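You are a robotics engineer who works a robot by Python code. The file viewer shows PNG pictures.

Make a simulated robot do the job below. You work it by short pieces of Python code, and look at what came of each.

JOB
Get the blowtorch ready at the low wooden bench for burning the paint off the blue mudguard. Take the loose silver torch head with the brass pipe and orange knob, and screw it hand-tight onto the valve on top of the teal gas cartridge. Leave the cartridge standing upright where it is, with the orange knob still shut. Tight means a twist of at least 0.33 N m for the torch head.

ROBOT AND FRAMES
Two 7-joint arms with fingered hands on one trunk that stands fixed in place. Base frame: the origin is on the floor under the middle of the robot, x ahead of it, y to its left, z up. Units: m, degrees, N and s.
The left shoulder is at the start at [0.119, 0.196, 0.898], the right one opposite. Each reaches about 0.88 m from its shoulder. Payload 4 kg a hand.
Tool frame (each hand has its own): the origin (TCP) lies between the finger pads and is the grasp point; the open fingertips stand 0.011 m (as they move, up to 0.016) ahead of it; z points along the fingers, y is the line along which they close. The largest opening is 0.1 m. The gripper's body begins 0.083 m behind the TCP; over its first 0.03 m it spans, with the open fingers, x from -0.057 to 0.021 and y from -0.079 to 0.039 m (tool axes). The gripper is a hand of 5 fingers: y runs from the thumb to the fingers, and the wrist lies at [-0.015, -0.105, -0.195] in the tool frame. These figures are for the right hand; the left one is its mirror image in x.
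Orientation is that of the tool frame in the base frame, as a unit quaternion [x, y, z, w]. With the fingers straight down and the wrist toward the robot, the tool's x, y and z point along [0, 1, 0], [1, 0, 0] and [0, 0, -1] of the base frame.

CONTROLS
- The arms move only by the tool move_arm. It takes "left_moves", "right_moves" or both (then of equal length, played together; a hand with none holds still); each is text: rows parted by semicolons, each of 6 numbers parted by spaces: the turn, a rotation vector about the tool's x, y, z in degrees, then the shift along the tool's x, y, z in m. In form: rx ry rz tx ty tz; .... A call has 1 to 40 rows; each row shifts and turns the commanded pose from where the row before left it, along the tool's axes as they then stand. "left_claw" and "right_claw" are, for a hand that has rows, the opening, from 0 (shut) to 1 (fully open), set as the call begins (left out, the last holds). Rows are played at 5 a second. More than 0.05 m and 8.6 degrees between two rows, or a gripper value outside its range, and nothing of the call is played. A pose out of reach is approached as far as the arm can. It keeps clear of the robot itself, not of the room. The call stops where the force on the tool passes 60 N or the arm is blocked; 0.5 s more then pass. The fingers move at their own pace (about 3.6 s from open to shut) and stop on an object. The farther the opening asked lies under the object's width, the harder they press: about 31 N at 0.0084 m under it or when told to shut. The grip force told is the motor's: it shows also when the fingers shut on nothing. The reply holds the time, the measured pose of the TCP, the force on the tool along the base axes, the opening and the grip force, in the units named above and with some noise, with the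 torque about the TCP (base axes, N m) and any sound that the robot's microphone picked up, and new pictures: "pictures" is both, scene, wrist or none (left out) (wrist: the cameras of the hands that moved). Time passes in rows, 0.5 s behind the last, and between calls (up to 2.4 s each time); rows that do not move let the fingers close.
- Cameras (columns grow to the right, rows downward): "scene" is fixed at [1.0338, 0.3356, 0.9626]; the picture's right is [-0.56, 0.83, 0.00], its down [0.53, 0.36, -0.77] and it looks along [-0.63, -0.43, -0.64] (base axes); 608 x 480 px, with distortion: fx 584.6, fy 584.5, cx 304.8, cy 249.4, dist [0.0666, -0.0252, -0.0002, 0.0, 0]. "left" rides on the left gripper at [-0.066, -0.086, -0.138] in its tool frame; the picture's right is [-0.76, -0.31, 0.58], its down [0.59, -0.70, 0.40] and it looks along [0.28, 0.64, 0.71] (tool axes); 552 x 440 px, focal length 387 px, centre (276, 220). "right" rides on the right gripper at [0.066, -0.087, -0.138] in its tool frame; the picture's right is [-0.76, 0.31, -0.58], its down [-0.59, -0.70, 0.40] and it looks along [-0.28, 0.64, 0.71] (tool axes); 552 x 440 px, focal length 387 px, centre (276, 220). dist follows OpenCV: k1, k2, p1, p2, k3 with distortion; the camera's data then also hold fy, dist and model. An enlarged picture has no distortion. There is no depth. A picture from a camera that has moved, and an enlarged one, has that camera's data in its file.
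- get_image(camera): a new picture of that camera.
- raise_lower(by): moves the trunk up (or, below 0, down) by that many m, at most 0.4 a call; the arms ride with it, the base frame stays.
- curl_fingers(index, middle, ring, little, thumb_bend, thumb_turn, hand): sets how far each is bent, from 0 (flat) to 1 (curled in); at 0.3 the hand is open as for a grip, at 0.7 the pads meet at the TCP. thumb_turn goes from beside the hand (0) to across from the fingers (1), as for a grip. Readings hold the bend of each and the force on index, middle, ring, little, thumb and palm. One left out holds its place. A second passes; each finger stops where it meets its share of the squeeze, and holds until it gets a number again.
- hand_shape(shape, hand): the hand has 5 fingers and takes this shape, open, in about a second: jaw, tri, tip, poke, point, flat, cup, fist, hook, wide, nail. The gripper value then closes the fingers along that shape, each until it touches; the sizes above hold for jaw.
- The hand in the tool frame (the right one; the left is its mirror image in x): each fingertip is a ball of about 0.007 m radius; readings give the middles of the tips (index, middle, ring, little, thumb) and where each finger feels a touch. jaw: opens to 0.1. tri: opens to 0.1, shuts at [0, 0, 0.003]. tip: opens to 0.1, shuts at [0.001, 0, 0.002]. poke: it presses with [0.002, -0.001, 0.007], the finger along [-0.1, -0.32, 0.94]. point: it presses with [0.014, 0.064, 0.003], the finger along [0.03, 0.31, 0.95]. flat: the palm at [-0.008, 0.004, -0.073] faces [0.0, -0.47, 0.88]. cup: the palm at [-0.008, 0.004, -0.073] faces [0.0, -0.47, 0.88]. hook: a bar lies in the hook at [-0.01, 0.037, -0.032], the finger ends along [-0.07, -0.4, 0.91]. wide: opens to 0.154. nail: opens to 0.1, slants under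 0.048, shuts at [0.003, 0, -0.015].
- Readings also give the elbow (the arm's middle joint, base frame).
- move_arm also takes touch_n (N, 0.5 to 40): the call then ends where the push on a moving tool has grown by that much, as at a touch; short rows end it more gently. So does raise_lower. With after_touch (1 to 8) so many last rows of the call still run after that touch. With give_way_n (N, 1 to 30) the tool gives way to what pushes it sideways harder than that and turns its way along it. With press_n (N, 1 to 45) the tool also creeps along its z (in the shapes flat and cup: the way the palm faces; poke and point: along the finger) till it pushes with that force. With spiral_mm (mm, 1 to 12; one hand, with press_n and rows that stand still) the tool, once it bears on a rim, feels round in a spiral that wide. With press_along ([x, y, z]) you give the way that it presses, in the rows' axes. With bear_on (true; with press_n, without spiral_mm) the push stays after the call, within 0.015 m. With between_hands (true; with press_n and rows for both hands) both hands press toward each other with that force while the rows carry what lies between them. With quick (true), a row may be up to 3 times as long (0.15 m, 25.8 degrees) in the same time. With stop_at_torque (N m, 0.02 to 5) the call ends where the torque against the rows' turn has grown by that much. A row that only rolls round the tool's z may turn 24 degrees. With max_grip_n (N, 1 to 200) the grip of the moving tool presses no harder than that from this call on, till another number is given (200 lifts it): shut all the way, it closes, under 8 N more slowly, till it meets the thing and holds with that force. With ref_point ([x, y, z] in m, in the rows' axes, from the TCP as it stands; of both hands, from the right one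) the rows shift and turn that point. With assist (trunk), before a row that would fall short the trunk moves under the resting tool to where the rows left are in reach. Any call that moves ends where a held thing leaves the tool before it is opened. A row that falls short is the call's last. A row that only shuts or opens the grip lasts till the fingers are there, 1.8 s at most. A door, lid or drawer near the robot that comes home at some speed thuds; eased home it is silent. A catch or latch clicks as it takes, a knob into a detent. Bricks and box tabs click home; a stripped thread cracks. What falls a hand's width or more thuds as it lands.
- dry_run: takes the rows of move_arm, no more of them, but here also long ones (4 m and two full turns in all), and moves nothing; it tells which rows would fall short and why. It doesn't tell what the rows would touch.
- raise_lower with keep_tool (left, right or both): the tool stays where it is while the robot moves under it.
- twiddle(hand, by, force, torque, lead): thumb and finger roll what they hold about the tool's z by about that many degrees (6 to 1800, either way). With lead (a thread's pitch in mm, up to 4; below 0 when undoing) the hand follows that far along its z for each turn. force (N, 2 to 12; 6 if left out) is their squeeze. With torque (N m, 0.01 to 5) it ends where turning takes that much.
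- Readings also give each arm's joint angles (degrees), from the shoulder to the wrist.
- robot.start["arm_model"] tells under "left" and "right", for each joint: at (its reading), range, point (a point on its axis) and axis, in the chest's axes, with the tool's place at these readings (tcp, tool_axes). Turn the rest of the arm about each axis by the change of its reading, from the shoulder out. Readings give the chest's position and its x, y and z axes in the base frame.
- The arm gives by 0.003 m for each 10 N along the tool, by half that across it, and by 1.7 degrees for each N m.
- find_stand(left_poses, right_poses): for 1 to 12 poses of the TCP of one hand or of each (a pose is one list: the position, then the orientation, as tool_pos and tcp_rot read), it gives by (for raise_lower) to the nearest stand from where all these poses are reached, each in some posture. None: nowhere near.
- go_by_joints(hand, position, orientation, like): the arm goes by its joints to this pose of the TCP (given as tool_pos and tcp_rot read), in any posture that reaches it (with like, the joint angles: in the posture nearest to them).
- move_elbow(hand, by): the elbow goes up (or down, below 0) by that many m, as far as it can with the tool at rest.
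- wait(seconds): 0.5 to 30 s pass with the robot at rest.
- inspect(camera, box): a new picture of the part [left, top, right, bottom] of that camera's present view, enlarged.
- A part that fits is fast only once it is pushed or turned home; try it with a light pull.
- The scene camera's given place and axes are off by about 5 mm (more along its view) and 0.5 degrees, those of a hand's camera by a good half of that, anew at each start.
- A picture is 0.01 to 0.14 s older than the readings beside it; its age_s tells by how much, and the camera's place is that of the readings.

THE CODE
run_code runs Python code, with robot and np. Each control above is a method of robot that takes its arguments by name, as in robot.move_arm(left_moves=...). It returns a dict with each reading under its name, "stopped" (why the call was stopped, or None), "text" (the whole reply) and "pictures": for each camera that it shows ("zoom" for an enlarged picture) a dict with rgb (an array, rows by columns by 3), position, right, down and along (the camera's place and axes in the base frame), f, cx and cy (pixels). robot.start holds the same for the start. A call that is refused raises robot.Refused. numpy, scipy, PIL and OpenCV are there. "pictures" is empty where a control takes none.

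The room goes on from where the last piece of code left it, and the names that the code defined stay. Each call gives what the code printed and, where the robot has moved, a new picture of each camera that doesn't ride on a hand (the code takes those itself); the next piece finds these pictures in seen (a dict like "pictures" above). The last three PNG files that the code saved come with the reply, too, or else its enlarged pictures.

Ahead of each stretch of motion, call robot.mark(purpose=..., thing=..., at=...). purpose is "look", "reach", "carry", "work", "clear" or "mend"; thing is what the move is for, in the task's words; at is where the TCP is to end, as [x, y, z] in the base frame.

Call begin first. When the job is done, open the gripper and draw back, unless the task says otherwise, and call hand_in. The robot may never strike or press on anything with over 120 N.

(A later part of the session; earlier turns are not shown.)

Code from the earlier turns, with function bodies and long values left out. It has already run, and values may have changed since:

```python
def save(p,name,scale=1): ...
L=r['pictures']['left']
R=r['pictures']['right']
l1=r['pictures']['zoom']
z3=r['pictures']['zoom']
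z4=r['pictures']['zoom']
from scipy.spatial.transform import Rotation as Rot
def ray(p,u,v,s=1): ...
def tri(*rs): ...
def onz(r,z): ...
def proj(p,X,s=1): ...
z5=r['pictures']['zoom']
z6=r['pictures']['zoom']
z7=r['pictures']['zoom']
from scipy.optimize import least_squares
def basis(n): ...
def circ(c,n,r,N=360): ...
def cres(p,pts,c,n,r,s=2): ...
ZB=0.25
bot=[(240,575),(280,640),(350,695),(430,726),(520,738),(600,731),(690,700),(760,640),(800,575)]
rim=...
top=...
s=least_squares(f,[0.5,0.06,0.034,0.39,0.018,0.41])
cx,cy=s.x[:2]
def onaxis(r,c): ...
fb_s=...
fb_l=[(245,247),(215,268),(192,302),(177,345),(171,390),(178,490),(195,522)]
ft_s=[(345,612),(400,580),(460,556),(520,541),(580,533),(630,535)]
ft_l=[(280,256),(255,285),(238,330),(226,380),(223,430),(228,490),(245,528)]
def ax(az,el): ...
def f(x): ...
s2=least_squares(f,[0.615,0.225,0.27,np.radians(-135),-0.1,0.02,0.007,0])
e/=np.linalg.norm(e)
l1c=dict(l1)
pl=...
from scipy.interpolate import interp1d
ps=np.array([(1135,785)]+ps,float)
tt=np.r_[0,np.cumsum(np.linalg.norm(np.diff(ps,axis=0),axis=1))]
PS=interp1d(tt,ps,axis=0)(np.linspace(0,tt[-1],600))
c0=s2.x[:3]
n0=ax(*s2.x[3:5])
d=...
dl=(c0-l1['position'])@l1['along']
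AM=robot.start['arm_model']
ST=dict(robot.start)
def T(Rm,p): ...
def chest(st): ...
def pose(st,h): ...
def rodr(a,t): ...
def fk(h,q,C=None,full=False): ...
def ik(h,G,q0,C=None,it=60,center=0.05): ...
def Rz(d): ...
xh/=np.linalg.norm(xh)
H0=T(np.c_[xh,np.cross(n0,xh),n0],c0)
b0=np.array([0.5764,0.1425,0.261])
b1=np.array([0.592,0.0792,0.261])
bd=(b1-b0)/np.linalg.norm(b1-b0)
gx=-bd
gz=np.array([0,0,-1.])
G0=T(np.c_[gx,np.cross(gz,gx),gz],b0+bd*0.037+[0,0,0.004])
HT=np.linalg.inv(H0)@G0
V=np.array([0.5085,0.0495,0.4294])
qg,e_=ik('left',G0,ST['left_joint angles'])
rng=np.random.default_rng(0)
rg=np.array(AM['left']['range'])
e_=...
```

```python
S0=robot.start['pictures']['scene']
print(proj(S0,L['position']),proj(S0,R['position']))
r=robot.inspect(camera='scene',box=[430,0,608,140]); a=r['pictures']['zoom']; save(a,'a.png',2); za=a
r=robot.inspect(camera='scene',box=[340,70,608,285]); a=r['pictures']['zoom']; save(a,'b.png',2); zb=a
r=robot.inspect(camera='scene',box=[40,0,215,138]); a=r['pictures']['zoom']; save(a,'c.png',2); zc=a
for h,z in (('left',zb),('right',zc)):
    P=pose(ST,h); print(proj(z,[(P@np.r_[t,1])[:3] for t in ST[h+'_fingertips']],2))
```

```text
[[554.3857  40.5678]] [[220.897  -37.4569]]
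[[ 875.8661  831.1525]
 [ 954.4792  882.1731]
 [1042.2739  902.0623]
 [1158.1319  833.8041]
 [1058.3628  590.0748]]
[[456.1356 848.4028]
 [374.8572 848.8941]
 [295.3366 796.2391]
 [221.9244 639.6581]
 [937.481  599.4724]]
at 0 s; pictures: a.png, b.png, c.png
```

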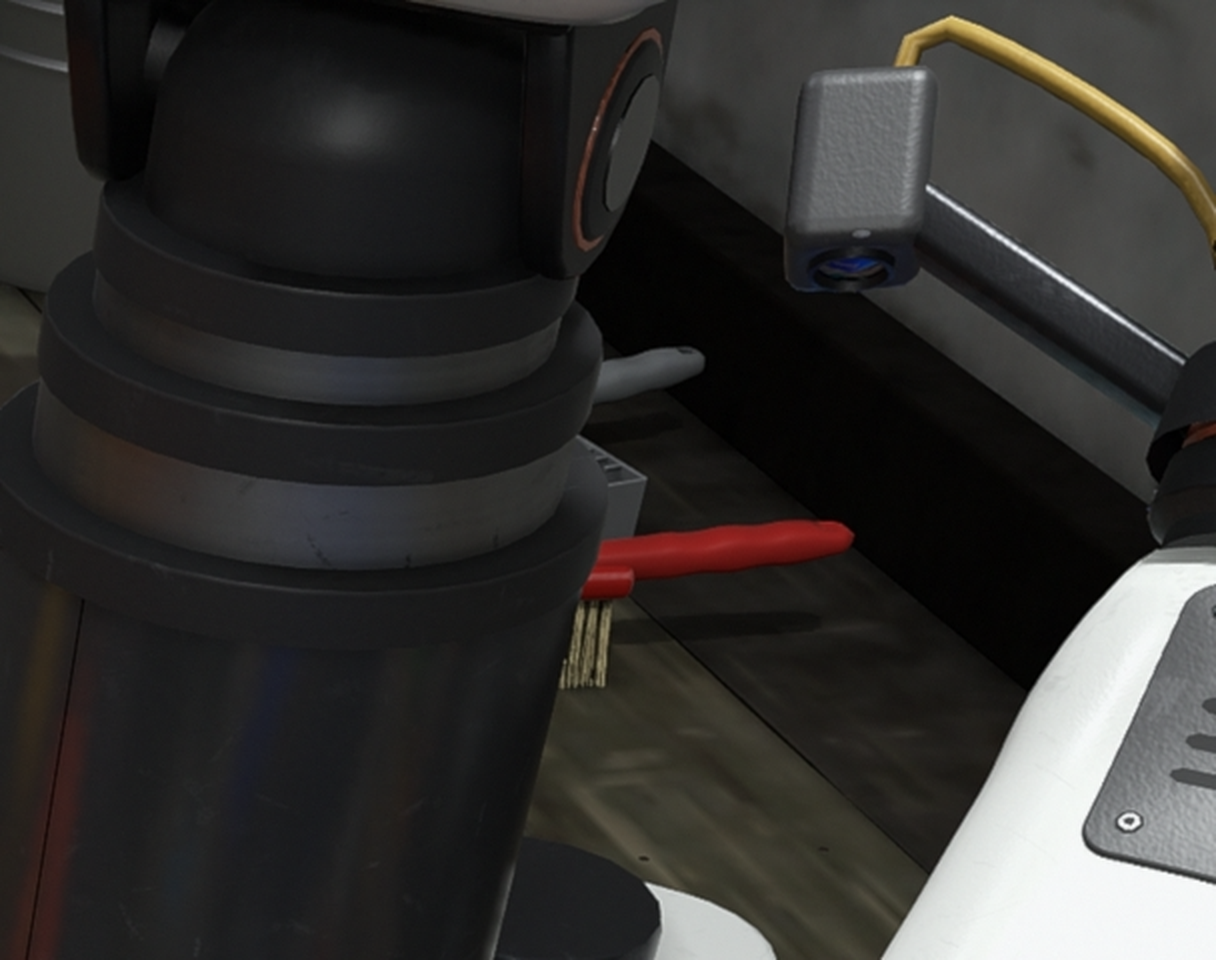

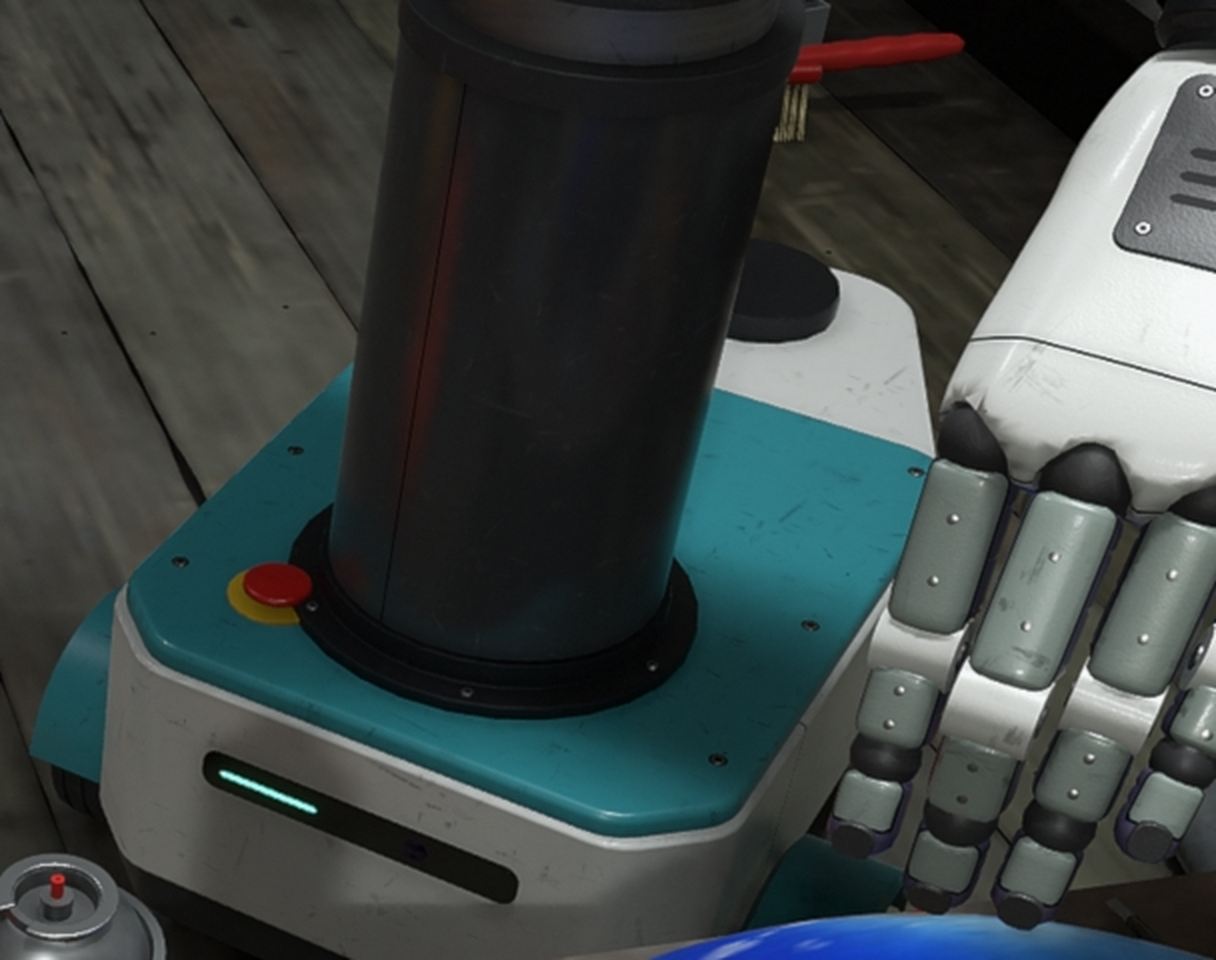

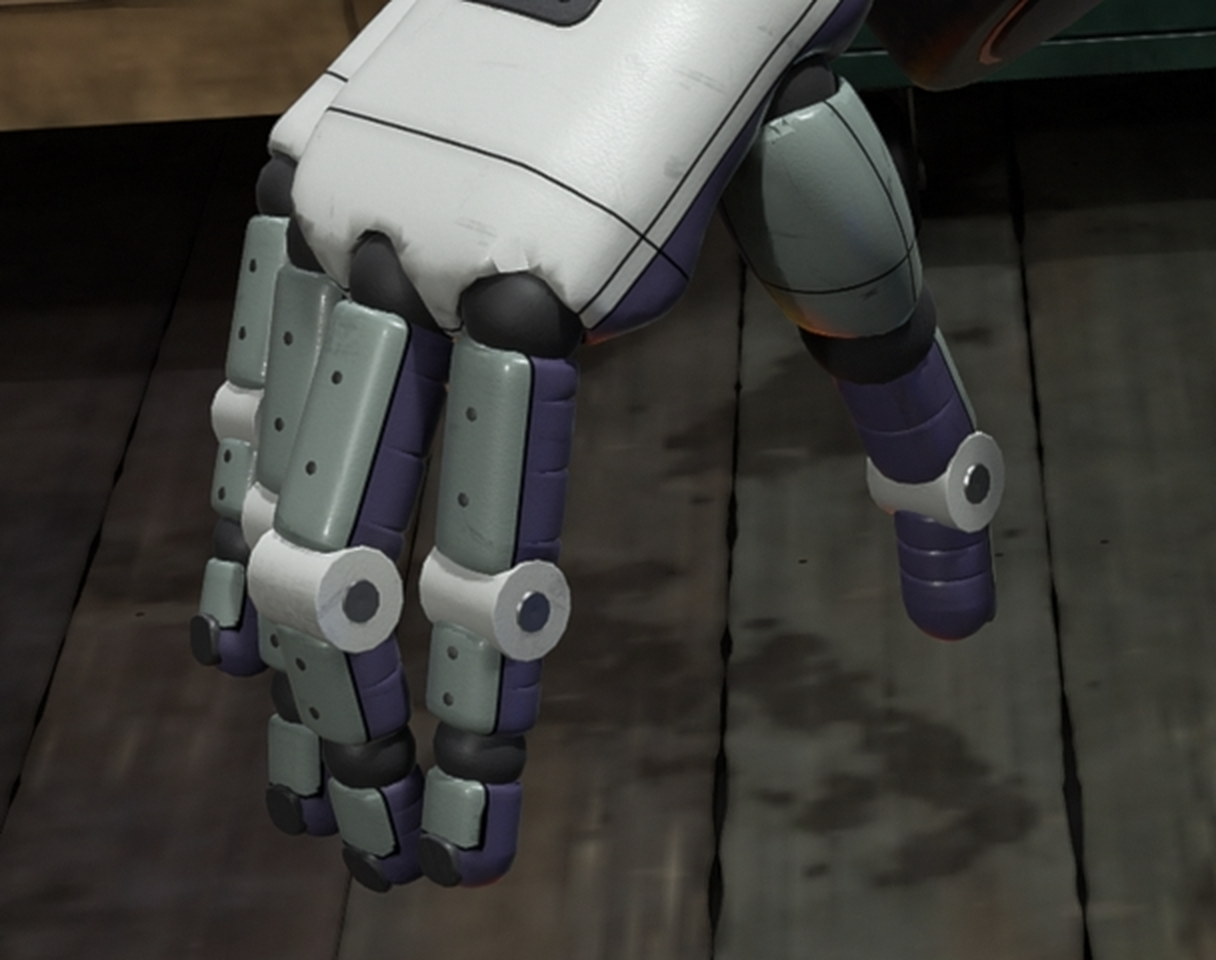

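```python
edge=[onz(ray(z7,*q,2),ZB) for q in [(447,540),(465,620),(520,700),(620,775),(760,850),(900,905),(1050,955),(470,440),(530,365),(600,328)]]
sil=[ray(z7,*q,2) for q in [(650,290),(720,252),(800,225),(880,209),(950,204),(1050,207),(1130,217),(1215,235)]]+[ray(L,*q) for q in [(360,420),(400,385),(450,352),(500,336),(550,329)]]
def f(x):
    c=np.array([x[0],x[1],ZB]);Rm=Rz(x[2]);out=[]
    for p in edge: out.append((np.linalg.norm((Rm.T@(p-c))/(x[3:6]+x[6]))-1)*0.15)
    for o,d in sil:
        o2=(Rm.T@(o-c))/x[3:6];d2=(Rm.T@d)/x[3:6];d2/=np.linalg.norm(d2);out.append((np.linalg.norm(np.cross(o2,d2))-1)*0.15)
    return out
sm=least_squares(f,[0.38,0.35,10,0.13,0.25,0.12,0.01]);print(sm.x,np.round(sm.fun,3)); MG=sm.x
print('paint chip',tri(ray(z7,615,545,2),ray(L,532,348)))
u,v=np.meshgrid(np.linspace(0,2*np.pi,120),np.linspace(0,np.pi/2,30))
MGP=(np.c_[(np.cos(u)*np.cos(v)).ravel(),(np.sin(u)*np.cos(v)).ravel(),np.sin(v).ravel()]*MG[3:6])@Rz(MG[2]).T+[MG[0],MG[1],ZB]
from scipy.spatial import cKDTree
MGT=cKDTree(MGP)
def dcan(p):
    r=np.hypot(p[0]-V[0],p[1]-V[1])
    d1=np.hypot(max(r-0.0345,0),max(p[2]-0.409,0)); d2=np.hypot(max(r-0.019,0),max(p[2]-0.432,0)); return min(d1,d2)
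def hand_spheres(h):
    s=1 if h=='left' else -1
    cam=np.array([-0.066*s,-0.086,-0.138]);al=np.array([0.28*s,0.64,0.71]);w=np.array([0.015*s,-0.105,-0.195]);a7=np.array([0,0.6,0.8])
    return [('cam',cam-al*0.006,0.015),('cam2',cam-al*0.022,0.015),('brk',(cam-al*0.02+w+a7*0.06)/2,0.012),('wrist',w,0.05),('fl',w+a7*0.035,0.04),('fl2',w+a7*0.07,0.033),('palm',w+a7*0.11,0.035),('palm2',np.array([0.015*s,0.0,-0.09]),0.036),('thumbb',np.array([-0.008*s,-0.04,-0.08]),0.016),('thumbm',np.array([-0.006*s,-0.05,-0.045]),0.012)]
def clear(h,G):
    a=[(dcan((G@np.r_[p,1])[:3])-r,n) for n,p,r in hand_spheres(h)]; b=[(MGT.query((G@np.r_[p,1])[:3])[0]-r,n) for n,p,r in hand_spheres(h)]
    a=min(a);b=min(b);return (round(float(a[0]),3),a[1]),(round(float(b[0]),3),b[1])
def gpose(p,yaw,ty=0,tx=0):
    y=np.array([np.cos(np.radians(yaw)),np.sin(np.radians(yaw)),0]);z=np.array([0,0,-1.])
    return T(np.c_[np.cross(y,z),y,z]@Rot.from_euler('YX',[-ty,tx],degrees=True).as_matrix(),p)
for s_ in (0.02,0.03):
  for yaw in (14,0,-10,-20):
    for ty in (0,15,25,35):
        G=gpose(b0+bd*s_+[0,0,0.003],yaw,ty); print(s_,yaw,ty,clear('left',G),(G@[0.015,-0.105,-0.195,1])[:3])
for yaw in (0,-10,-20,-30):
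    G=gpose([0.5726,0.172,0.265],yaw); print('pipe',yaw,clear('left',G))
```

```text
[ 0.3268  0.3985 26.2353  0.1969  0.3235  0.1035 -0.0141] [-0.     0.002  0.004  0.002 -0.001 -0.003 -0.004 -0.001  0.002  0.002 -0.007 -0.003  0.001  0.003  0.004  0.002 -0.001 -0.005  0.004  0.002  0.001 -0.002
 -0.003]
paint chip (array([0.5082, 0.2058, 0.3328]), [0.0014, 0.0014])
0.02 14 0 ((-0.015, 'cam'), (0.049, 'thumbm')) [0.4757 0.1122 0.459 ]
0.02 14 15 ((-0.009, 'cam'), (0.041, 'thumbm')) [0.4636 0.1607 0.4485]
0.02 14 25 ((0.007, 'cam'), (0.03, 'palm')) [0.4561 0.1908 0.4344]
0.02 14 35 ((0.032, 'cam'), (0.015, 'palm')) [0.4493 0.2181 0.4151]
0.02 0 0 ((-0.015, 'cam'), (0.041, 'thumbm')) [0.4762 0.1381 0.459 ]
0.02 0 15 ((0.002, 'cam'), (0.035, 'thumbm')) [0.4762 0.188  0.4485]
0.02 0 25 ((0.027, 'cam'), (0.03, 'thumbm')) [0.4762 0.2191 0.4344]
0.02 0 35 ((0.051, 'thumbm'), (0.02, 'palm')) [0.4762 0.2472 0.4151]
0.02 -10 0 ((-0.014, 'cam'), (0.036, 'thumbm')) [0.4804 0.1561 0.459 ]
0.02 -10 15 ((0.017, 'cam'), (0.032, 'thumbm')) [0.4891 0.2053 0.4485]
0.02 -10 25 ((0.041, 'cam'), (0.028, 'thumbm')) [0.4945 0.2359 0.4344]
0.02 -10 35 ((0.06, 'thumbm'), (0.024, 'thumbm')) [0.4993 0.2636 0.4151]
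0.02 -20 0 ((0.004, 'cam'), (0.033, 'thumbm')) [0.4876 0.1731 0.459 ]
0.02 -20 15 ((0.032, 'cam'), (0.03, 'thumbm')) [0.5047 0.22   0.4485]
0.02 -20 25 ((0.056, 'cam'), (0.028, 'thumbm')) [0.5154 0.2492 0.4344]
0.02 -20 35 ((0.069, 'thumbm'), (0.025, 'thumbm')) [0.525  0.2756 0.4151]
0.03 14 0 ((-0.015, 'cam'), (0.056, 'thumbm')) [0.4781 0.1025 0.459 ]
0.03 14 15 ((-0.015, 'cam'), (0.048, 'thumbm')) [0.466  0.151  0.4485]
0.03 14 25 ((-0.0, 'cam'), (0.034, 'palm')) [0.4585 0.1811 0.4344]
0.03 14 35 ((0.022, 'cam'), (0.019, 'palm')) [0.4517 0.2084 0.4151]
0.03 0 0 ((-0.015, 'cam'), (0.048, 'thumbm')) [0.4786 0.1284 0.459 ]
0.03 0 15 ((-0.004, 'cam'), (0.041, 'thumbm')) [0.4786 0.1783 0.4485]
0.03 0 25 ((0.017, 'cam'), (0.036, 'thumbm')) [0.4786 0.2094 0.4344]
0.03 0 35 ((0.042, 'thumbm'), (0.024, 'palm')) [0.4786 0.2375 0.4151]
0.03 -10 0 ((-0.015, 'cam'), (0.043, 'thumbm')) [0.4828 0.1464 0.459 ]
0.03 -10 15 ((0.007, 'cam'), (0.038, 'thumbm')) [0.4915 0.1956 0.4485]
0.03 -10 25 ((0.032, 'cam'), (0.034, 'thumbm')) [0.4968 0.2262 0.4344]
0.03 -10 35 ((0.051, 'thumbm'), (0.03, 'thumbm')) [0.5017 0.2539 0.4151]
0.03 -20 0 ((-0.005, 'cam'), (0.039, 'thumbm')) [0.49   0.1634 0.459 ]
0.03 -20 15 ((0.022, 'cam'), (0.036, 'thumbm')) [0.5071 0.2103 0.4485]
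0.03 -20 25 ((0.046, 'cam'), (0.033, 'thumbm')) [0.5177 0.2395 0.4344]
0.03 -20 35 ((0.06, 'thumbm'), (0.03, 'thumbm')) [0.5274 0.2659 0.4151]
pipe 0 ((0.011, 'cam'), (0.015, 'thumbm'))
pipe -10 ((0.031, 'cam'), (0.013, 'thumbm'))
pipe -20 ((0.05, 'cam'), (0.01, 'thumbm'))
pipe -30 ((0.069, 'cam'), (0.009, 'thumbm'))
at 0 s; pictures: none, as the robot has not moved
```

```python
r=robot.inspect(camera='left',box=[340,271,552,440]); l2=r['pictures']['zoom']; save(l2,'a.png',2)
r=robot.inspect(camera='scene',box=[390,308,608,480]); z8=r['pictures']['zoom']; save(z8,'b.png',2)
```

```text
at 0 s; pictures: a.png, b.png
```

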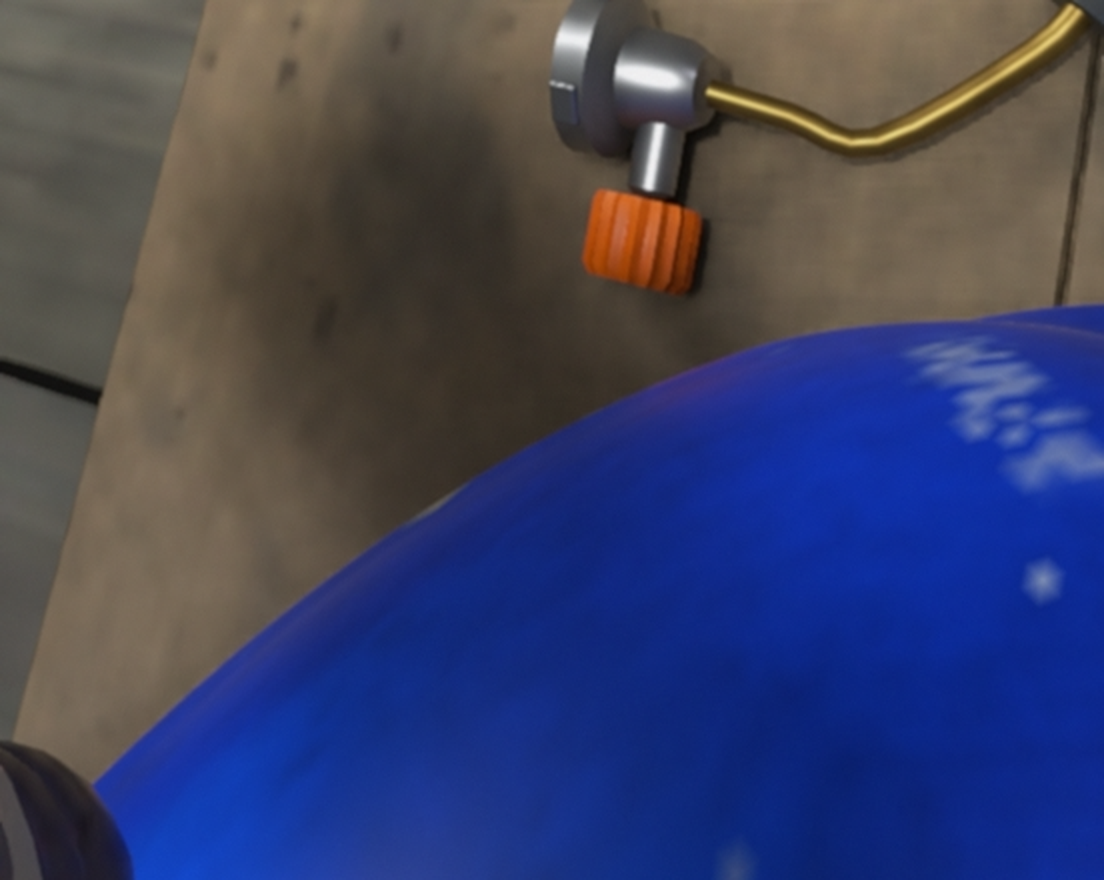

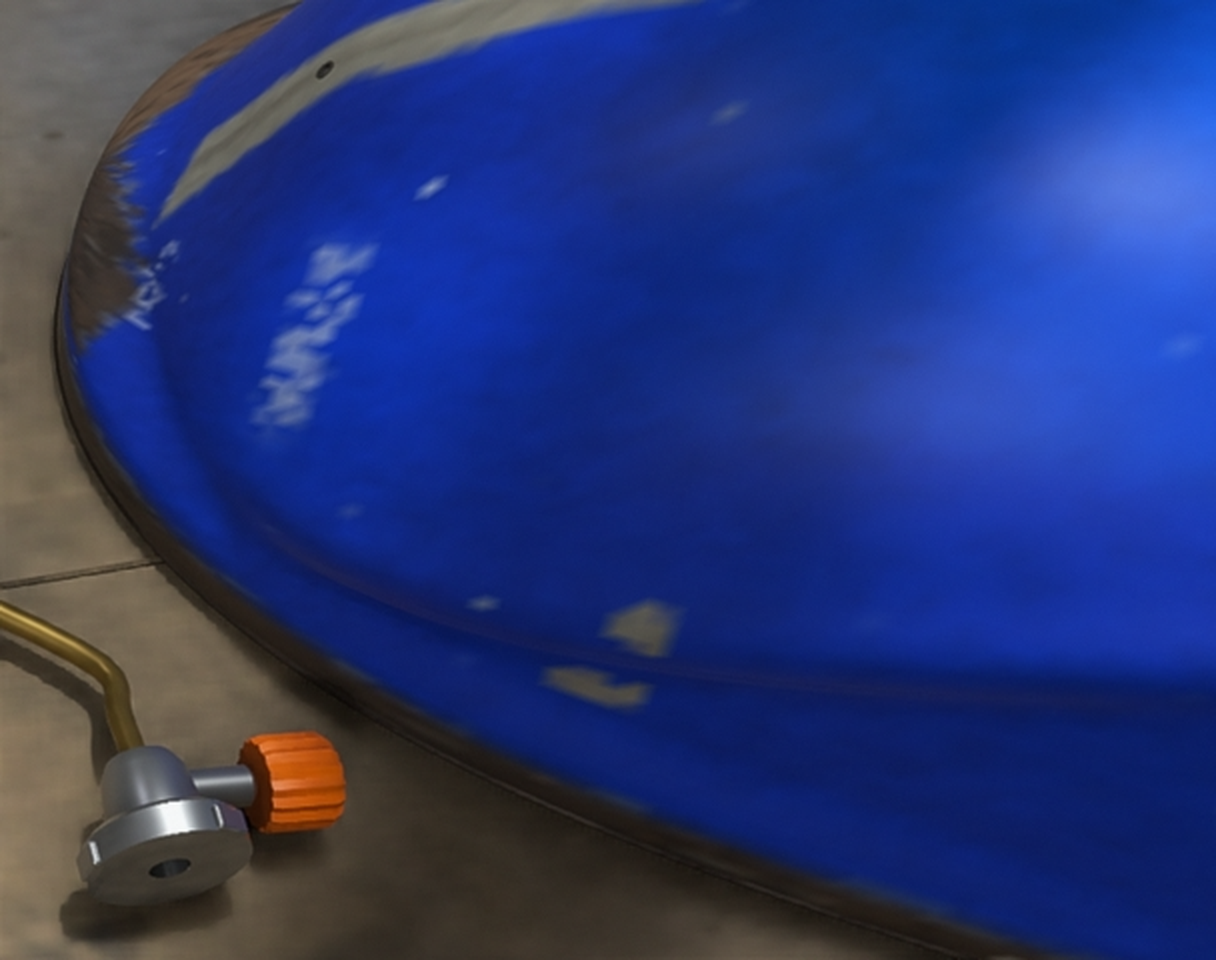

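```python
mp=[]
for a_,b_ in [((432,187),(1042,580)),((728,113),(735,865)),((370,252),(1028,480)),((305,297),(1012,413)),((285,415),(925,352)),((645,625),(440,503))]:
    X,e_=tri(ray(z8,*a_,2),ray(l2,*b_,2));print(X,e_);mp.append(X)
def F(P,x):
    Q=np.abs((np.atleast_2d(P)-[x[0],x[1],ZB])@Rz(x[2]))/x[3:6]
    return ((Q[:,0]**x[6]+Q[:,1]**x[6])**(x[7]/x[6])+Q[:,2]**x[7])**(1/x[7])
def f(x):
    out=list((F(edge,x)-1)*0.08)+list((F(mp[:5],x)-1)*0.2)
    for o,d in sil: out.append((F(o+np.outer(np.linspace(0.2,1.2,400),d),x).min()-1)*0.15)
    return out+[(x[6]-2)*0.005,(x[7]-2)*0.005]
sm=least_squares(f,[0.38,0.35,10,0.13,0.25,0.15,2,2]);print(sm.x,np.round(sm.fun,3)); MG=sm.x
D=np.c_[(np.cos(u)*np.cos(v)).ravel(),(np.sin(u)*np.cos(v)).ravel(),np.sin(v).ravel()]*MG[3:6]@Rz(MG[2]).T
cm=np.array([MG[0],MG[1],ZB]);MGP=cm+D/F(cm+D,MG)[:,None];MGT=cKDTree(MGP)
for s_ in (0.02,0.03):
  for yaw in (0,-10,-20):
    for ty in (0,15,25):
        G=gpose(b0+bd*s_+[0,0,0.003],yaw,ty); print(s_,yaw,ty,clear('left',G),(G@[0.015,-0.105,-0.195,1])[:3])
for yaw in (0,-10,-20,-30):
    G=gpose([0.5726,0.172,0.265],yaw); print('pipe',yaw,clear('left',G))
```

```text
[0.4792 0.2181 0.3666] [0.0011, 0.0011]
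[0.4609 0.273  0.41  ] [0.0007, 0.0007]
[0.4934 0.2108 0.3521] [0.001, 0.001]
[0.505  0.2036 0.3408] [0.0035, 0.0035]
[0.523  0.2092 0.3192] [0.0027, 0.0027]
[0.5377 0.2996 0.3273] [0.0007, 0.0007]
[-49.9509 177.6735  15.849    2.8357 184.6174   3.5685   2.       2.    ] [-0. -0. -0.  0. -0. -0. -0. -0.  0.  0. -0.  0. -0.  0.  0. -0.  0.  0.  0.  0.  0. -0. -0. -0.  0.  0.  0. -0.  0.  0.]
0.02 0 0 ((-0.015, 'cam'), (0.112, 'thumbm')) [0.4762 0.1381 0.459 ]
0.02 0 15 ((0.002, 'cam'), (0.099, 'palm2')) [0.4762 0.188  0.4485]
0.02 0 25 ((0.027, 'cam'), (0.085, 'palm2')) [0.4762 0.2191 0.4344]
0.02 -10 0 ((-0.014, 'cam'), (0.115, 'thumbm')) [0.4804 0.1561 0.459 ]
0.02 -10 15 ((0.017, 'cam'), (0.1, 'palm')) [0.4891 0.2053 0.4485]
0.02 -10 25 ((0.041, 'cam'), (0.085, 'palm')) [0.4945 0.2359 0.4344]
0.02 -20 0 ((0.004, 'cam'), (0.113, 'thumbm')) [0.4876 0.1731 0.459 ]
0.02 -20 15 ((0.032, 'cam'), (0.099, 'palm')) [0.5047 0.22   0.4485]
0.02 -20 25 ((0.056, 'cam'), (0.085, 'palm')) [0.5154 0.2492 0.4344]
0.03 0 0 ((-0.015, 'cam'), (0.112, 'thumbm')) [0.4786 0.1284 0.459 ]
0.03 0 15 ((-0.004, 'cam'), (0.106, 'palm2')) [0.4786 0.1783 0.4485]
0.03 0 25 ((0.017, 'cam'), (0.092, 'palm2')) [0.4786 0.2094 0.4344]
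0.03 -10 0 ((-0.015, 'cam'), (0.114, 'thumbm')) [0.4828 0.1464 0.459 ]
0.03 -10 15 ((0.007, 'cam'), (0.106, 'palm')) [0.4915 0.1956 0.4485]
0.03 -10 25 ((0.032, 'cam'), (0.09, 'palm')) [0.4968 0.2262 0.4344]
0.03 -20 0 ((-0.005, 'cam'), (0.118, 'thumbm')) [0.49   0.1634 0.459 ]
0.03 -20 15 ((0.022, 'cam'), (0.105, 'palm')) [0.5071 0.2103 0.4485]
0.03 -20 25 ((0.046, 'cam'), (0.09, 'palm')) [0.5177 0.2395 0.4344]
pipe 0 ((0.011, 'cam'), (0.088, 'thumbm'))
pipe -10 ((0.031, 'cam'), (0.081, 'thumbm'))
pipe -20 ((0.05, 'cam'), (0.075, 'thumbm'))
pipe -30 ((0.069, 'cam'), (0.068, 'thumbm'))
at 0 s; pictures: none, as the robot has not moved
```

```python
def f(x):
    out=list((F(edge,x)-1)*x[3]*0.6)+list((F(mp,x)-1)*x[3]*1.5)
    for o,d in sil: out.append((F(o+np.outer(np.linspace(0.2,1.2,400),d),x).min()-1)*x[3])
    return out+[(x[6]-2)*0.005,(x[7]-2)*0.005]
sm=least_squares(f,[0.38,0.35,10,0.13,0.25,0.15,2,2],bounds=([0.3,0.25,-10,0.1,0.2,0.1,1.5,1.5],[0.5,0.55,40,0.2,0.45,0.25,4,4]));print(sm.x,np.round(sm.fun,3)); MG=sm.x
D=np.c_[(np.cos(u)*np.cos(v)).ravel(),(np.sin(u)*np.cos(v)).ravel(),np.sin(v).ravel()]*MG[3:6]@Rz(MG[2]).T
cm=np.array([MG[0],MG[1],ZB]);MGP=cm+D/F(cm+D,MG)[:,None];MGT=cKDTree(MGP)
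for s_ in (0.02,0.03):
  for yaw in (0,-10,-20):
    for ty,tx in ((0,0),(15,0),(15,10),(25,0),(25,10),(35,10)):
        G=gpose(b0+bd*s_+[0,0,0.003],yaw,ty,tx); print(s_,yaw,ty,tx,clear('left',G),(G@[0.015,-0.105,-0.195,1])[:3])
for yaw in (0,-10,-20,-30):
  for tx in (0,10,20):
    G=gpose([0.5726,0.172,0.265],yaw,0,tx); print('pipe',yaw,tx,clear('left',G))
def pl7(G): return [float(x) for x in np.r_[G[:3,3],Rot.from_matrix(G[:3,:3]).as_quat()]]
for yaw in (170,194,220):
    G=gpose(b0+bd*0.03+[0,0,0.003],yaw)
    for h in ('left','right'):
        try: print(h,yaw,robot.find_stand(**{h+'_poses':[pl7(G)]})['text'])
        except Exception as ex: print(ex)
```

```text
[ 0.3525  0.55   12.2736  0.1458  0.4301  0.2112  3.3523  2.075 ] [ 0.002  0.    -0.001 -0.001 -0.002 -0.005 -0.007  0.003  0.003  0.006 -0.003  0.004 -0.003 -0.001 -0.001  0.006 -0.003 -0.001 -0.     0.001  0.001  0.001
 -0.001 -0.004 -0.001  0.003  0.004  0.    -0.001  0.007  0.   ]
0.02 0 0 0 ((-0.015, 'cam'), (0.039, 'palm')) [0.4762 0.1381 0.459 ]
0.02 0 15 0 ((0.002, 'cam'), (0.019, 'palm')) [0.4762 0.188  0.4485]
0.02 0 15 10 ((0.012, 'cam'), (0.035, 'palm')) [0.5116 0.192  0.4632]
0.02 0 25 0 ((0.027, 'cam'), (0.002, 'wrist')) [0.4762 0.2191 0.4344]
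0.02 0 25 10 ((0.036, 'cam'), (0.023, 'palm')) [0.5116 0.2255 0.4482]
0.02 0 35 10 ((0.057, 'thumbm'), (-0.004, 'wrist')) [0.5116 0.256  0.4276]
0.02 -10 0 0 ((-0.014, 'cam'), (0.035, 'thumbm')) [0.4804 0.1561 0.459 ]
0.02 -10 15 0 ((0.017, 'cam'), (0.022, 'palm')) [0.4891 0.2053 0.4485]
0.02 -10 15 10 ((0.019, 'cam'), (0.036, 'thumbm')) [0.5247 0.203  0.4632]
0.02 -10 25 0 ((0.041, 'cam'), (0.001, 'wrist')) [0.4945 0.2359 0.4344]
0.02 -10 25 10 ((0.045, 'cam'), (0.029, 'wrist')) [0.5305 0.2361 0.4482]
0.02 -10 35 10 ((0.065, 'thumbm'), (0.009, 'wrist')) [0.5358 0.266  0.4276]
0.02 -20 0 0 ((0.004, 'cam'), (0.029, 'thumbm')) [0.4876 0.1731 0.459 ]
0.02 -20 15 0 ((0.032, 'cam'), (0.022, 'wrist')) [0.5047 0.22   0.4485]
0.02 -20 15 10 ((0.029, 'cam'), (0.033, 'thumbm')) [0.5394 0.2116 0.4632]
0.02 -20 25 0 ((0.056, 'cam'), (0.006, 'wrist')) [0.5154 0.2492 0.4344]
0.02 -20 25 10 ((0.056, 'cam'), (0.03, 'thumbm')) [0.5509 0.2431 0.4482]
0.02 -20 35 10 ((0.073, 'thumbm'), (0.026, 'wrist')) [0.5613 0.2717 0.4276]
0.03 0 0 0 ((-0.015, 'cam'), (0.046, 'palm')) [0.4786 0.1284 0.459 ]
0.03 0 15 0 ((-0.004, 'cam'), (0.026, 'palm')) [0.4786 0.1783 0.4485]
0.03 0 15 10 ((0.006, 'cam'), (0.041, 'palm')) [0.514  0.1823 0.4632]
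0.03 0 25 0 ((0.017, 'cam'), (0.007, 'wrist')) [0.4786 0.2094 0.4344]
0.03 0 25 10 ((0.028, 'cam'), (0.027, 'wrist')) [0.514  0.2158 0.4482]
0.03 0 35 10 ((0.049, 'thumbm'), (0.0, 'wrist')) [0.514  0.2463 0.4276]
0.03 -10 0 0 ((-0.015, 'cam'), (0.043, 'thumbm')) [0.4828 0.1464 0.459 ]
0.03 -10 15 0 ((0.007, 'cam'), (0.028, 'fl')) [0.4915 0.1956 0.4485]
0.03 -10 15 10 ((0.013, 'cam'), (0.044, 'thumbm')) [0.5271 0.1933 0.4632]
0.03 -10 25 0 ((0.032, 'cam'), (0.005, 'wrist')) [0.4968 0.2262 0.4344]
0.03 -10 25 10 ((0.037, 'cam'), (0.033, 'wrist')) [0.5329 0.2263 0.4482]
0.03 -10 35 10 ((0.057, 'thumbm'), (0.012, 'wrist')) [0.5382 0.2563 0.4276]
0.03 -20 0 0 ((-0.005, 'cam'), (0.038, 'thumbm')) [0.49   0.1634 0.459 ]
0.03 -20 15 0 ((0.022, 'cam'), (0.027, 'wrist')) [0.5071 0.2103 0.4485]
0.03 -20 15 10 ((0.021, 'cam'), (0.042, 'thumbm')) [0.5418 0.2019 0.4632]
0.03 -20 25 0 ((0.046, 'cam'), (0.01, 'wrist')) [0.5177 0.2395 0.4344]
0.03 -20 25 10 ((0.047, 'cam'), (0.037, 'thumbm')) [0.5533 0.2334 0.4482]
0.03 -20 35 10 ((0.065, 'thumbm'), (0.029, 'wrist')) [0.5637 0.262  0.4276]
pipe 0 0 ((0.011, 'cam'), (0.003, 'thumbm'))
pipe 0 10 ((0.008, 'cam'), (0.012, 'thumbm'))
pipe 0 20 ((0.019, 'cam'), (0.022, 'thumbm'))
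pipe -10 0 ((0.031, 'cam'), (-0.0, 'thumbm'))
pipe -10 10 ((0.02, 'cam'), (0.008, 'thumbm'))
pipe -10 20 ((0.021, 'cam'), (0.018, 'thumbm'))
pipe -20 0 ((0.05, 'cam'), (-0.004, 'thumbm'))
pipe -20 10 ((0.035, 'cam'), (0.005, 'thumbm'))
pipe -20 20 ((0.027, 'cam'), (0.016, 'thumbm'))
pipe -30 0 ((0.069, 'cam'), (-0.003, 'thumbm'))
pipe -30 10 ((0.051, 'cam'), (0.004, 'thumbm'))
pipe -30 20 ((0.036, 'cam'), (0.015, 'thumbm'))
left 170 by: None
right 170 by: None
left 194 by: None
right 194 by: None
left 220 by: -0.1
right 220 by: None
at 0 s; pictures: scene
```

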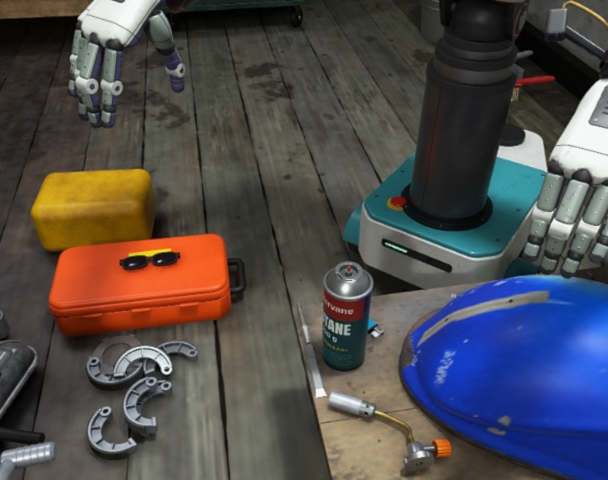

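```python
from scipy.optimize import linprog
TO=np.array(ST['left_fingertips']);TS=np.array([[-0.006,0.007,0.002],[0.011,0.007,0.004],[0.027,0.008,0],[0.043,0.009,-0.012],[0,-0.008,0.003]])
def tips(o): return TS+(TO-TS)*o+np.array([0,0,1])*0.0045*4*o*(1-o)
OS=np.linspace(0.5,0,101);TT=np.array([tips(o) for o in OS])
com=np.array([0.591,0.175,0.265])
def evalg(s_,yaw,ty,tx,dy=0,verbose=False):
    G=gpose(b0+bd*s_,yaw,ty,tx); G[:3,3]+=dy*G0[:3,1]
    W=TT@G[:3,:3].T+G[:3,3]; dz=ZB+0.0078-W[20:,:,2].min(); G[2,3]+=dz; W=W+[0,0,dz]
    C=[]
    for i in (0,1,2,4):
        v=W[:,i]-b0; sl=v@bd; rad=v-np.outer(sl,bd); d=np.linalg.norm(rad,axis=1); k=np.where(d<0.0179)[0]
        if len(k) and sl[k[0]]>0.003 and OS[k[0]]>0.03: k=k[0]; n=-rad[k]/d[k]; C.append((i,W[k,i]+n*0.007,n,sl[k],OS[k]))
    if verbose:
        for c in C: print('  ',c[0],'s',round(c[3],4),'open',round(c[4],2),'elev',round(np.degrees(np.arcsin(-c[2][2]))))
    if len(C)<3 or C[-1][0]!=4: return G,9,len(C)
    lo,hi=0,2
    for it in range(7):
        mu=(lo+hi)/2;cols=[]
        for i,p,n,_,_ in C:
            a,b,_=basis(n)
            for t in np.arange(8)*np.pi/4:
                fv=n+mu*(a*np.cos(t)+b*np.sin(t));cols.append(np.r_[fv,np.cross(p-com,fv),i==4])
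        ok=linprog(np.zeros(len(cols)),A_eq=np.array(cols).T,b_eq=[0,0,1.8,0,0,0,28]).status==0
        lo,hi=(lo,mu) if ok else (mu,hi)
    return G,hi,len(C)
import itertools,time
t0=time.time();res=[]
for s_,yaw,ty,tx in itertools.product((0.018,0.022,0.026,0.03,0.034),(14,7,0,-5,-10,-15,-20),(0,5,10,15,20,25),(-5,0,5,10,15,20,25)):
    G=gpose(b0+bd*s_+[0,0,0.005],yaw,ty,tx);c=clear('left',G)
    if c[0][0]<0.011 or c[1][0]<0.014 or c[0][0]>0.03: continue
    G,mu,nc=evalg(s_,yaw,ty,tx,-0.002);res.append((mu,nc,s_,yaw,ty,tx,clear('left',G)))
    if time.time()-t0>80: break
res.sort(key=lambda t:t[0])
for r_ in res[:30]: print(r_)
print(len(res),time.time()-t0)
```

```text
(0.140625, 4, 0.026, -10, 15, -5, ((0.015, 'cam'), (0.016, 'wrist')))
(0.15625, 4, 0.03, -10, 15, -5, ((0.011, 'cam'), (0.018, 'wrist')))
(0.265625, 4, 0.026, -10, 15, 0, ((0.013, 'cam'), (0.027, 'palm')))
(0.328125, 4, 0.022, -10, 20, 0, ((0.03, 'cam'), (0.019, 'wrist')))
(0.328125, 4, 0.026, -5, 20, 0, ((0.019, 'cam'), (0.021, 'palm')))
(0.328125, 4, 0.026, -10, 20, 0, ((0.026, 'cam'), (0.021, 'wrist')))
(0.34375, 4, 0.03, -5, 20, 0, ((0.016, 'cam'), (0.024, 'fl')))
(0.34375, 4, 0.03, -10, 20, 0, ((0.022, 'cam'), (0.023, 'wrist')))
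(0.34375, 4, 0.034, -10, 20, 0, ((0.019, 'cam'), (0.024, 'wrist')))
(0.421875, 3, 0.018, -5, 15, 0, ((0.013, 'cam'), (0.021, 'palm')))
(0.453125, 4, 0.026, -10, 15, 5, ((0.017, 'cam'), (0.037, 'palm')))
(0.46875, 3, 0.022, 0, 20, 0, ((0.016, 'cam'), (0.017, 'palm')))
(0.484375, 4, 0.026, 0, 20, 5, ((0.02, 'cam'), (0.028, 'palm')))
(0.484375, 4, 0.026, -5, 20, 5, ((0.024, 'cam'), (0.03, 'palm')))
(0.5, 3, 0.018, -10, 10, -5, ((0.013, 'cam'), (0.018, 'palm')))
(0.5, 4, 0.022, -10, 20, 5, ((0.032, 'cam'), (0.031, 'palm')))
(0.5, 4, 0.026, -10, 20, 5, ((0.029, 'cam'), (0.033, 'palm')))
(0.5, 4, 0.03, 0, 20, 5, ((0.018, 'cam'), (0.031, 'palm')))
(0.5, 4, 0.03, -5, 20, 5, ((0.022, 'cam'), (0.033, 'palm')))
(0.5, 4, 0.034, -5, 20, 5, ((0.019, 'cam'), (0.036, 'palm')))
(0.515625, 4, 0.03, -10, 20, 5, ((0.026, 'cam'), (0.035, 'palm')))
(0.515625, 4, 0.034, -10, 20, 5, ((0.024, 'cam'), (0.038, 'palm')))
(0.53125, 3, 0.018, 7, 20, 5, ((0.019, 'cam'), (0.022, 'palm')))
(0.53125, 3, 0.018, -10, 15, 0, ((0.02, 'cam'), (0.022, 'palm')))
(0.53125, 3, 0.022, -5, 20, 0, ((0.023, 'cam'), (0.019, 'palm')))
(0.546875, 3, 0.018, 7, 15, 10, ((0.011, 'cam'), (0.035, 'palm')))
(0.546875, 3, 0.018, -5, 15, 5, ((0.017, 'cam'), (0.03, 'palm')))
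(0.546875, 3, 0.022, 7, 20, 5, ((0.016, 'cam'), (0.024, 'palm')))
(0.546875, 3, 0.022, -10, 15, 0, ((0.017, 'cam'), (0.025, 'palm')))
(0.5625, 3, 0.022, -5, 15, 5, ((0.015, 'cam'), (0.033, 'palm')))
388 3.102447986602783
at 0 s; pictures: none, as the robot has not moved
```

```python
GL,mu,nc=evalg(0.026,-8,17,0,-0.002,True);print(GL,mu,clear('left',GL))
from scipy.spatial.transform import Slerp
def rel(A,B):
    Dm=np.linalg.inv(A)@B;return np.r_[np.degrees(Rot.from_matrix(Dm[:3,:3]).as_rotvec()),Dm[:3,3]]
def rows(A,Ps):
    out=[]
    for B in Ps: out.append(' '.join('%.5f'%x for x in rel(A,B)));A=B
    return '; '.join(out)
def mix(A,B,t,tr=None):
    tr=t if tr is None else tr
    rv=Rot.from_matrix(A[:3,:3].T@B[:3,:3]).as_rotvec();return T(A[:3,:3]@Rot.from_rotvec(rv*tr).as_matrix(),A[:3,3]+(B[:3,3]-A[:3,3])*t)
def sh(A,d):
    B=A.copy();B[:3,3]+=d;return B
def about(A,c,deg,dz=0):
    c=np.array([c[0],c[1],0]);Rm=Rz(deg);return sh(T(Rm,c-Rm@c)@A,[0,0,dz])
HT=np.linalg.inv(H0)@GL;print(HT)
q,e_=ik('left',GL,ST['left_joint angles']);print(q.round(),e_)
q=np.array([32,25,-20,101,65,-66,93.])
for psi in list(range(0,91,15))+list(range(0,-151,-15)):
    if psi==0:q=np.array([32,25,-20,101,65,-66,93.])
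    G=T(Rz(psi),V)@HT;q,e_=ik('left',G,q,center=0.3);print(psi,q.round(),round(e_,3),(G@[0.015,-0.105,-0.195,1])[:3],fk('left',q,None,True)[1][3].round(2),clear('left',G))
PL=pose(ST,'left');PR=pose(ST,'right')
seq=[sh(GL,[0.03,0.01,0.15]),GL,sh(GL,[0.05,0.02,0.2])]+[T(Rz(psi),V+[0,0,0.03])@HT for psi in (0,30,60,30,0,-30,-60,-90,-120)]
print(robot.dry_run(left_moves=rows(PL,seq))['text'])
def rpose(phi,z=0.372,depth=0.015,c=None):
    c=V if c is None else c
    zz=np.array([np.cos(np.radians(phi)),np.sin(np.radians(phi)),0]);x=np.array([0,0,1.])
    return T(np.c_[x,np.cross(zz,x),zz],np.array([c[0],c[1],z])+zz*depth)
for phi in (60,75,90,105):
    G=rpose(phi);q,e_=ik('right',G,ST['right_joint angles']);print(phi,q.round(),round(e_,3),robot.dry_run(right_moves=rows(PR,[rpose(phi,depth=-0.08),G]))['text'])
```

```text
0 s 0.0415 open 0.34 elev 18
   1 s 0.0248 open 0.22 elev -4
   2 s 0.0064 open 0.06 elev 0
   4 s 0.0214 open 0.16 elev 12
[[ 0.1331  0.9903 -0.0407  0.5807]
 [ 0.947  -0.1392 -0.2895  0.1168]
 [-0.2924  0.     -0.9563  0.2699]
 [ 0.      0.      0.      1.    ]] 0.296875 ((0.016, 'cam'), (0.025, 'palm'))
[[-0.5965  0.7816  0.1824  0.0562]
 [-0.2047  0.0715 -0.9762 -0.0107]
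 [-0.7761 -0.6197  0.1173  0.1023]
 [ 0.      0.      0.      1.    ]]
[ 29.  15. -23.  69.  34. -34.   4.] 2.300624586572078e-16
0 [ 18.  23. -18. 102.  78. -34.  66.] 0.0 [0.4381 0.2186 0.5623] [0.14 0.32 0.58] ((0.063, 'palm2'), (0.111, 'wrist'))
15 [ 10.  17. -14. 109.  52. -27.  86.] 0.0 [0.3968 0.1946 0.5623] [0.09 0.29 0.57] ((0.063, 'palm2'), (0.117, 'wrist'))
30 [  3.   4.  -9. 113.  26. -25. 100.] 0.0 [0.363  0.1607 0.5623] [0.05 0.21 0.56] ((0.063, 'palm2'), (0.128, 'palm2'))
45 [ -2. -10.  -6. 115.  -1. -20. 116.] 0.0 [0.3392 0.1193 0.5623] [0.02 0.13 0.57] ((0.063, 'palm2'), (0.127, 'palm2'))
60 [ -6. -21.  -4. 114. -38. -14. 141.] 0.022 [0.3269 0.0731 0.5623] [0.01 0.07 0.6 ] ((0.063, 'palm2'), (0.13, 'palm2'))
75 [ -5. -21.  10. 113. -21.  -0. 105.] 0.191 [0.327  0.0253 0.5623] [0.01 0.08 0.59] ((0.063, 'palm2'), (0.136, 'palm2'))
90 [  8.  -3. -36. 104. 100.  76.  25.] 0.0 [ 0.3394 -0.0209  0.5623] [0.08 0.16 0.56] ((0.063, 'palm2'), (0.146, 'palm2'))
0 [ 18.  23. -18. 102.  78. -34.  66.] 0.0 [0.4381 0.2186 0.5623] [0.14 0.32 0.58] ((0.063, 'palm2'), (0.111, 'wrist'))
-15 [ 25.  22. -18.  93.  90. -50.  53.] 0.0 [0.4843 0.231  0.5623] [0.18 0.32 0.58] ((0.063, 'palm2'), (0.113, 'wrist'))
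-30 [ 34.  21. -21.  83.  97. -64.  44.] 0.0 [0.5321 0.2311 0.5623] [0.22 0.31 0.59] ((0.063, 'palm2'), (0.127, 'wrist'))
-45 [ 44.  21. -29.  72. 104. -76.  36.] 0.0 [0.5783 0.2188 0.5623] [0.28 0.31 0.61] ((0.063, 'palm2'), (0.15, 'wrist'))
-60 [ 55.  20. -41.  60. 111. -86.  27.] 0.0 [0.6197 0.195  0.5623] [0.33 0.29 0.64] ((0.063, 'palm2'), (0.179, 'wrist'))
-75 [ 65.  15. -53.  45. 116. -97.  17.] 0.0 [0.6536 0.1612 0.5623] [0.37 0.26 0.67] ((0.063, 'palm2'), (0.206, 'palm'))
-90 [  73.    5.  -64.   27.  116. -109.    4.] 0.0 [0.6776 0.1199 0.5623] [0.4 0.2 0.7] ((0.063, 'palm2'), (0.219, 'palm2'))
-105 [  77.   -0.  -74.   21.  115. -113.   -5.] 0.049 [0.69   0.0737 0.5623] [0.41 0.16 0.72] ((0.063, 'palm2'), (0.227, 'palm2'))
-120 [  79.   -4.  -82.   21.  112. -113.  -12.] 0.087 [0.6901 0.0259 0.5623] [0.41 0.14 0.73] ((0.063, 'palm2'), (0.232, 'palm2'))
-135 [  81.   -8.  -92.   21.  111. -113.  -22.] 0.116 [ 0.6778 -0.0203  0.5623] [0.41 0.12 0.74] ((0.063, 'palm2'), (0.235, 'palm2'))
-150 [  82.  -13. -103.   21.  107. -113.  -34.] 0.133 [ 0.654  -0.0617  0.5623] [0.41 0.09 0.74] ((0.063, 'palm2'), (0.234, 'palm2'))
left hand would fall short: row 6, 12 (row 6: the arm would meet the robot's body; short by 0.022 m and 22.0 degrees; the last pose is in reach with the trunk moved by -0.1 m; with assist the robot looks for a place from which the rows are in reach)
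left fingertips at the last pose, as now bent (base frame): [[0.452, -0.038, 0.533], [0.449, -0.028, 0.519], [0.455, -0.019, 0.505], [0.478, -0.013, 0.494], [0.487, 0.047, 0.599]]
60 [ 14.   1. -30.  62.  13.  33.  77.] 0.0 every row is in reach
right fingertips at the last pose, as now bent (base frame): [[0.563, 0.035, 0.379], [0.567, 0.038, 0.362], [0.565, 0.034, 0.345], [0.551, 0.018, 0.33], [0.467, 0.095, 0.373]]
75 [ 31.  17. -63.  61.  40.  38.  76.] 0.0 every row is in reach
right fingertips at the last pose, as now bent (base frame): [[0.565, 0.05, 0.379], [0.568, 0.053, 0.362], [0.567, 0.05, 0.345], [0.557, 0.03, 0.33], [0.457, 0.083, 0.373]]
90 [ 48.  20. -91.  55.  48.  47.  87.] 0.0 every row is in reach
right fingertips at the last pose, as now bent (base frame): [[0.563, 0.065, 0.379], [0.565, 0.069, 0.362], [0.565, 0.065, 0.345], [0.561, 0.044, 0.33], [0.45, 0.068, 0.373]]
105 [ 31.   1. -14.  42. 115. -64. -41.] 0.0 every row is in reach
right fingertips at the last pose, as now bent (base frame): [[0.557, 0.079, 0.379], [0.558, 0.083, 0.362], [0.559, 0.079, 0.345], [0.561, 0.058, 0.33], [0.447, 0.053, 0.373]]
at 0 s; pictures: scene
```

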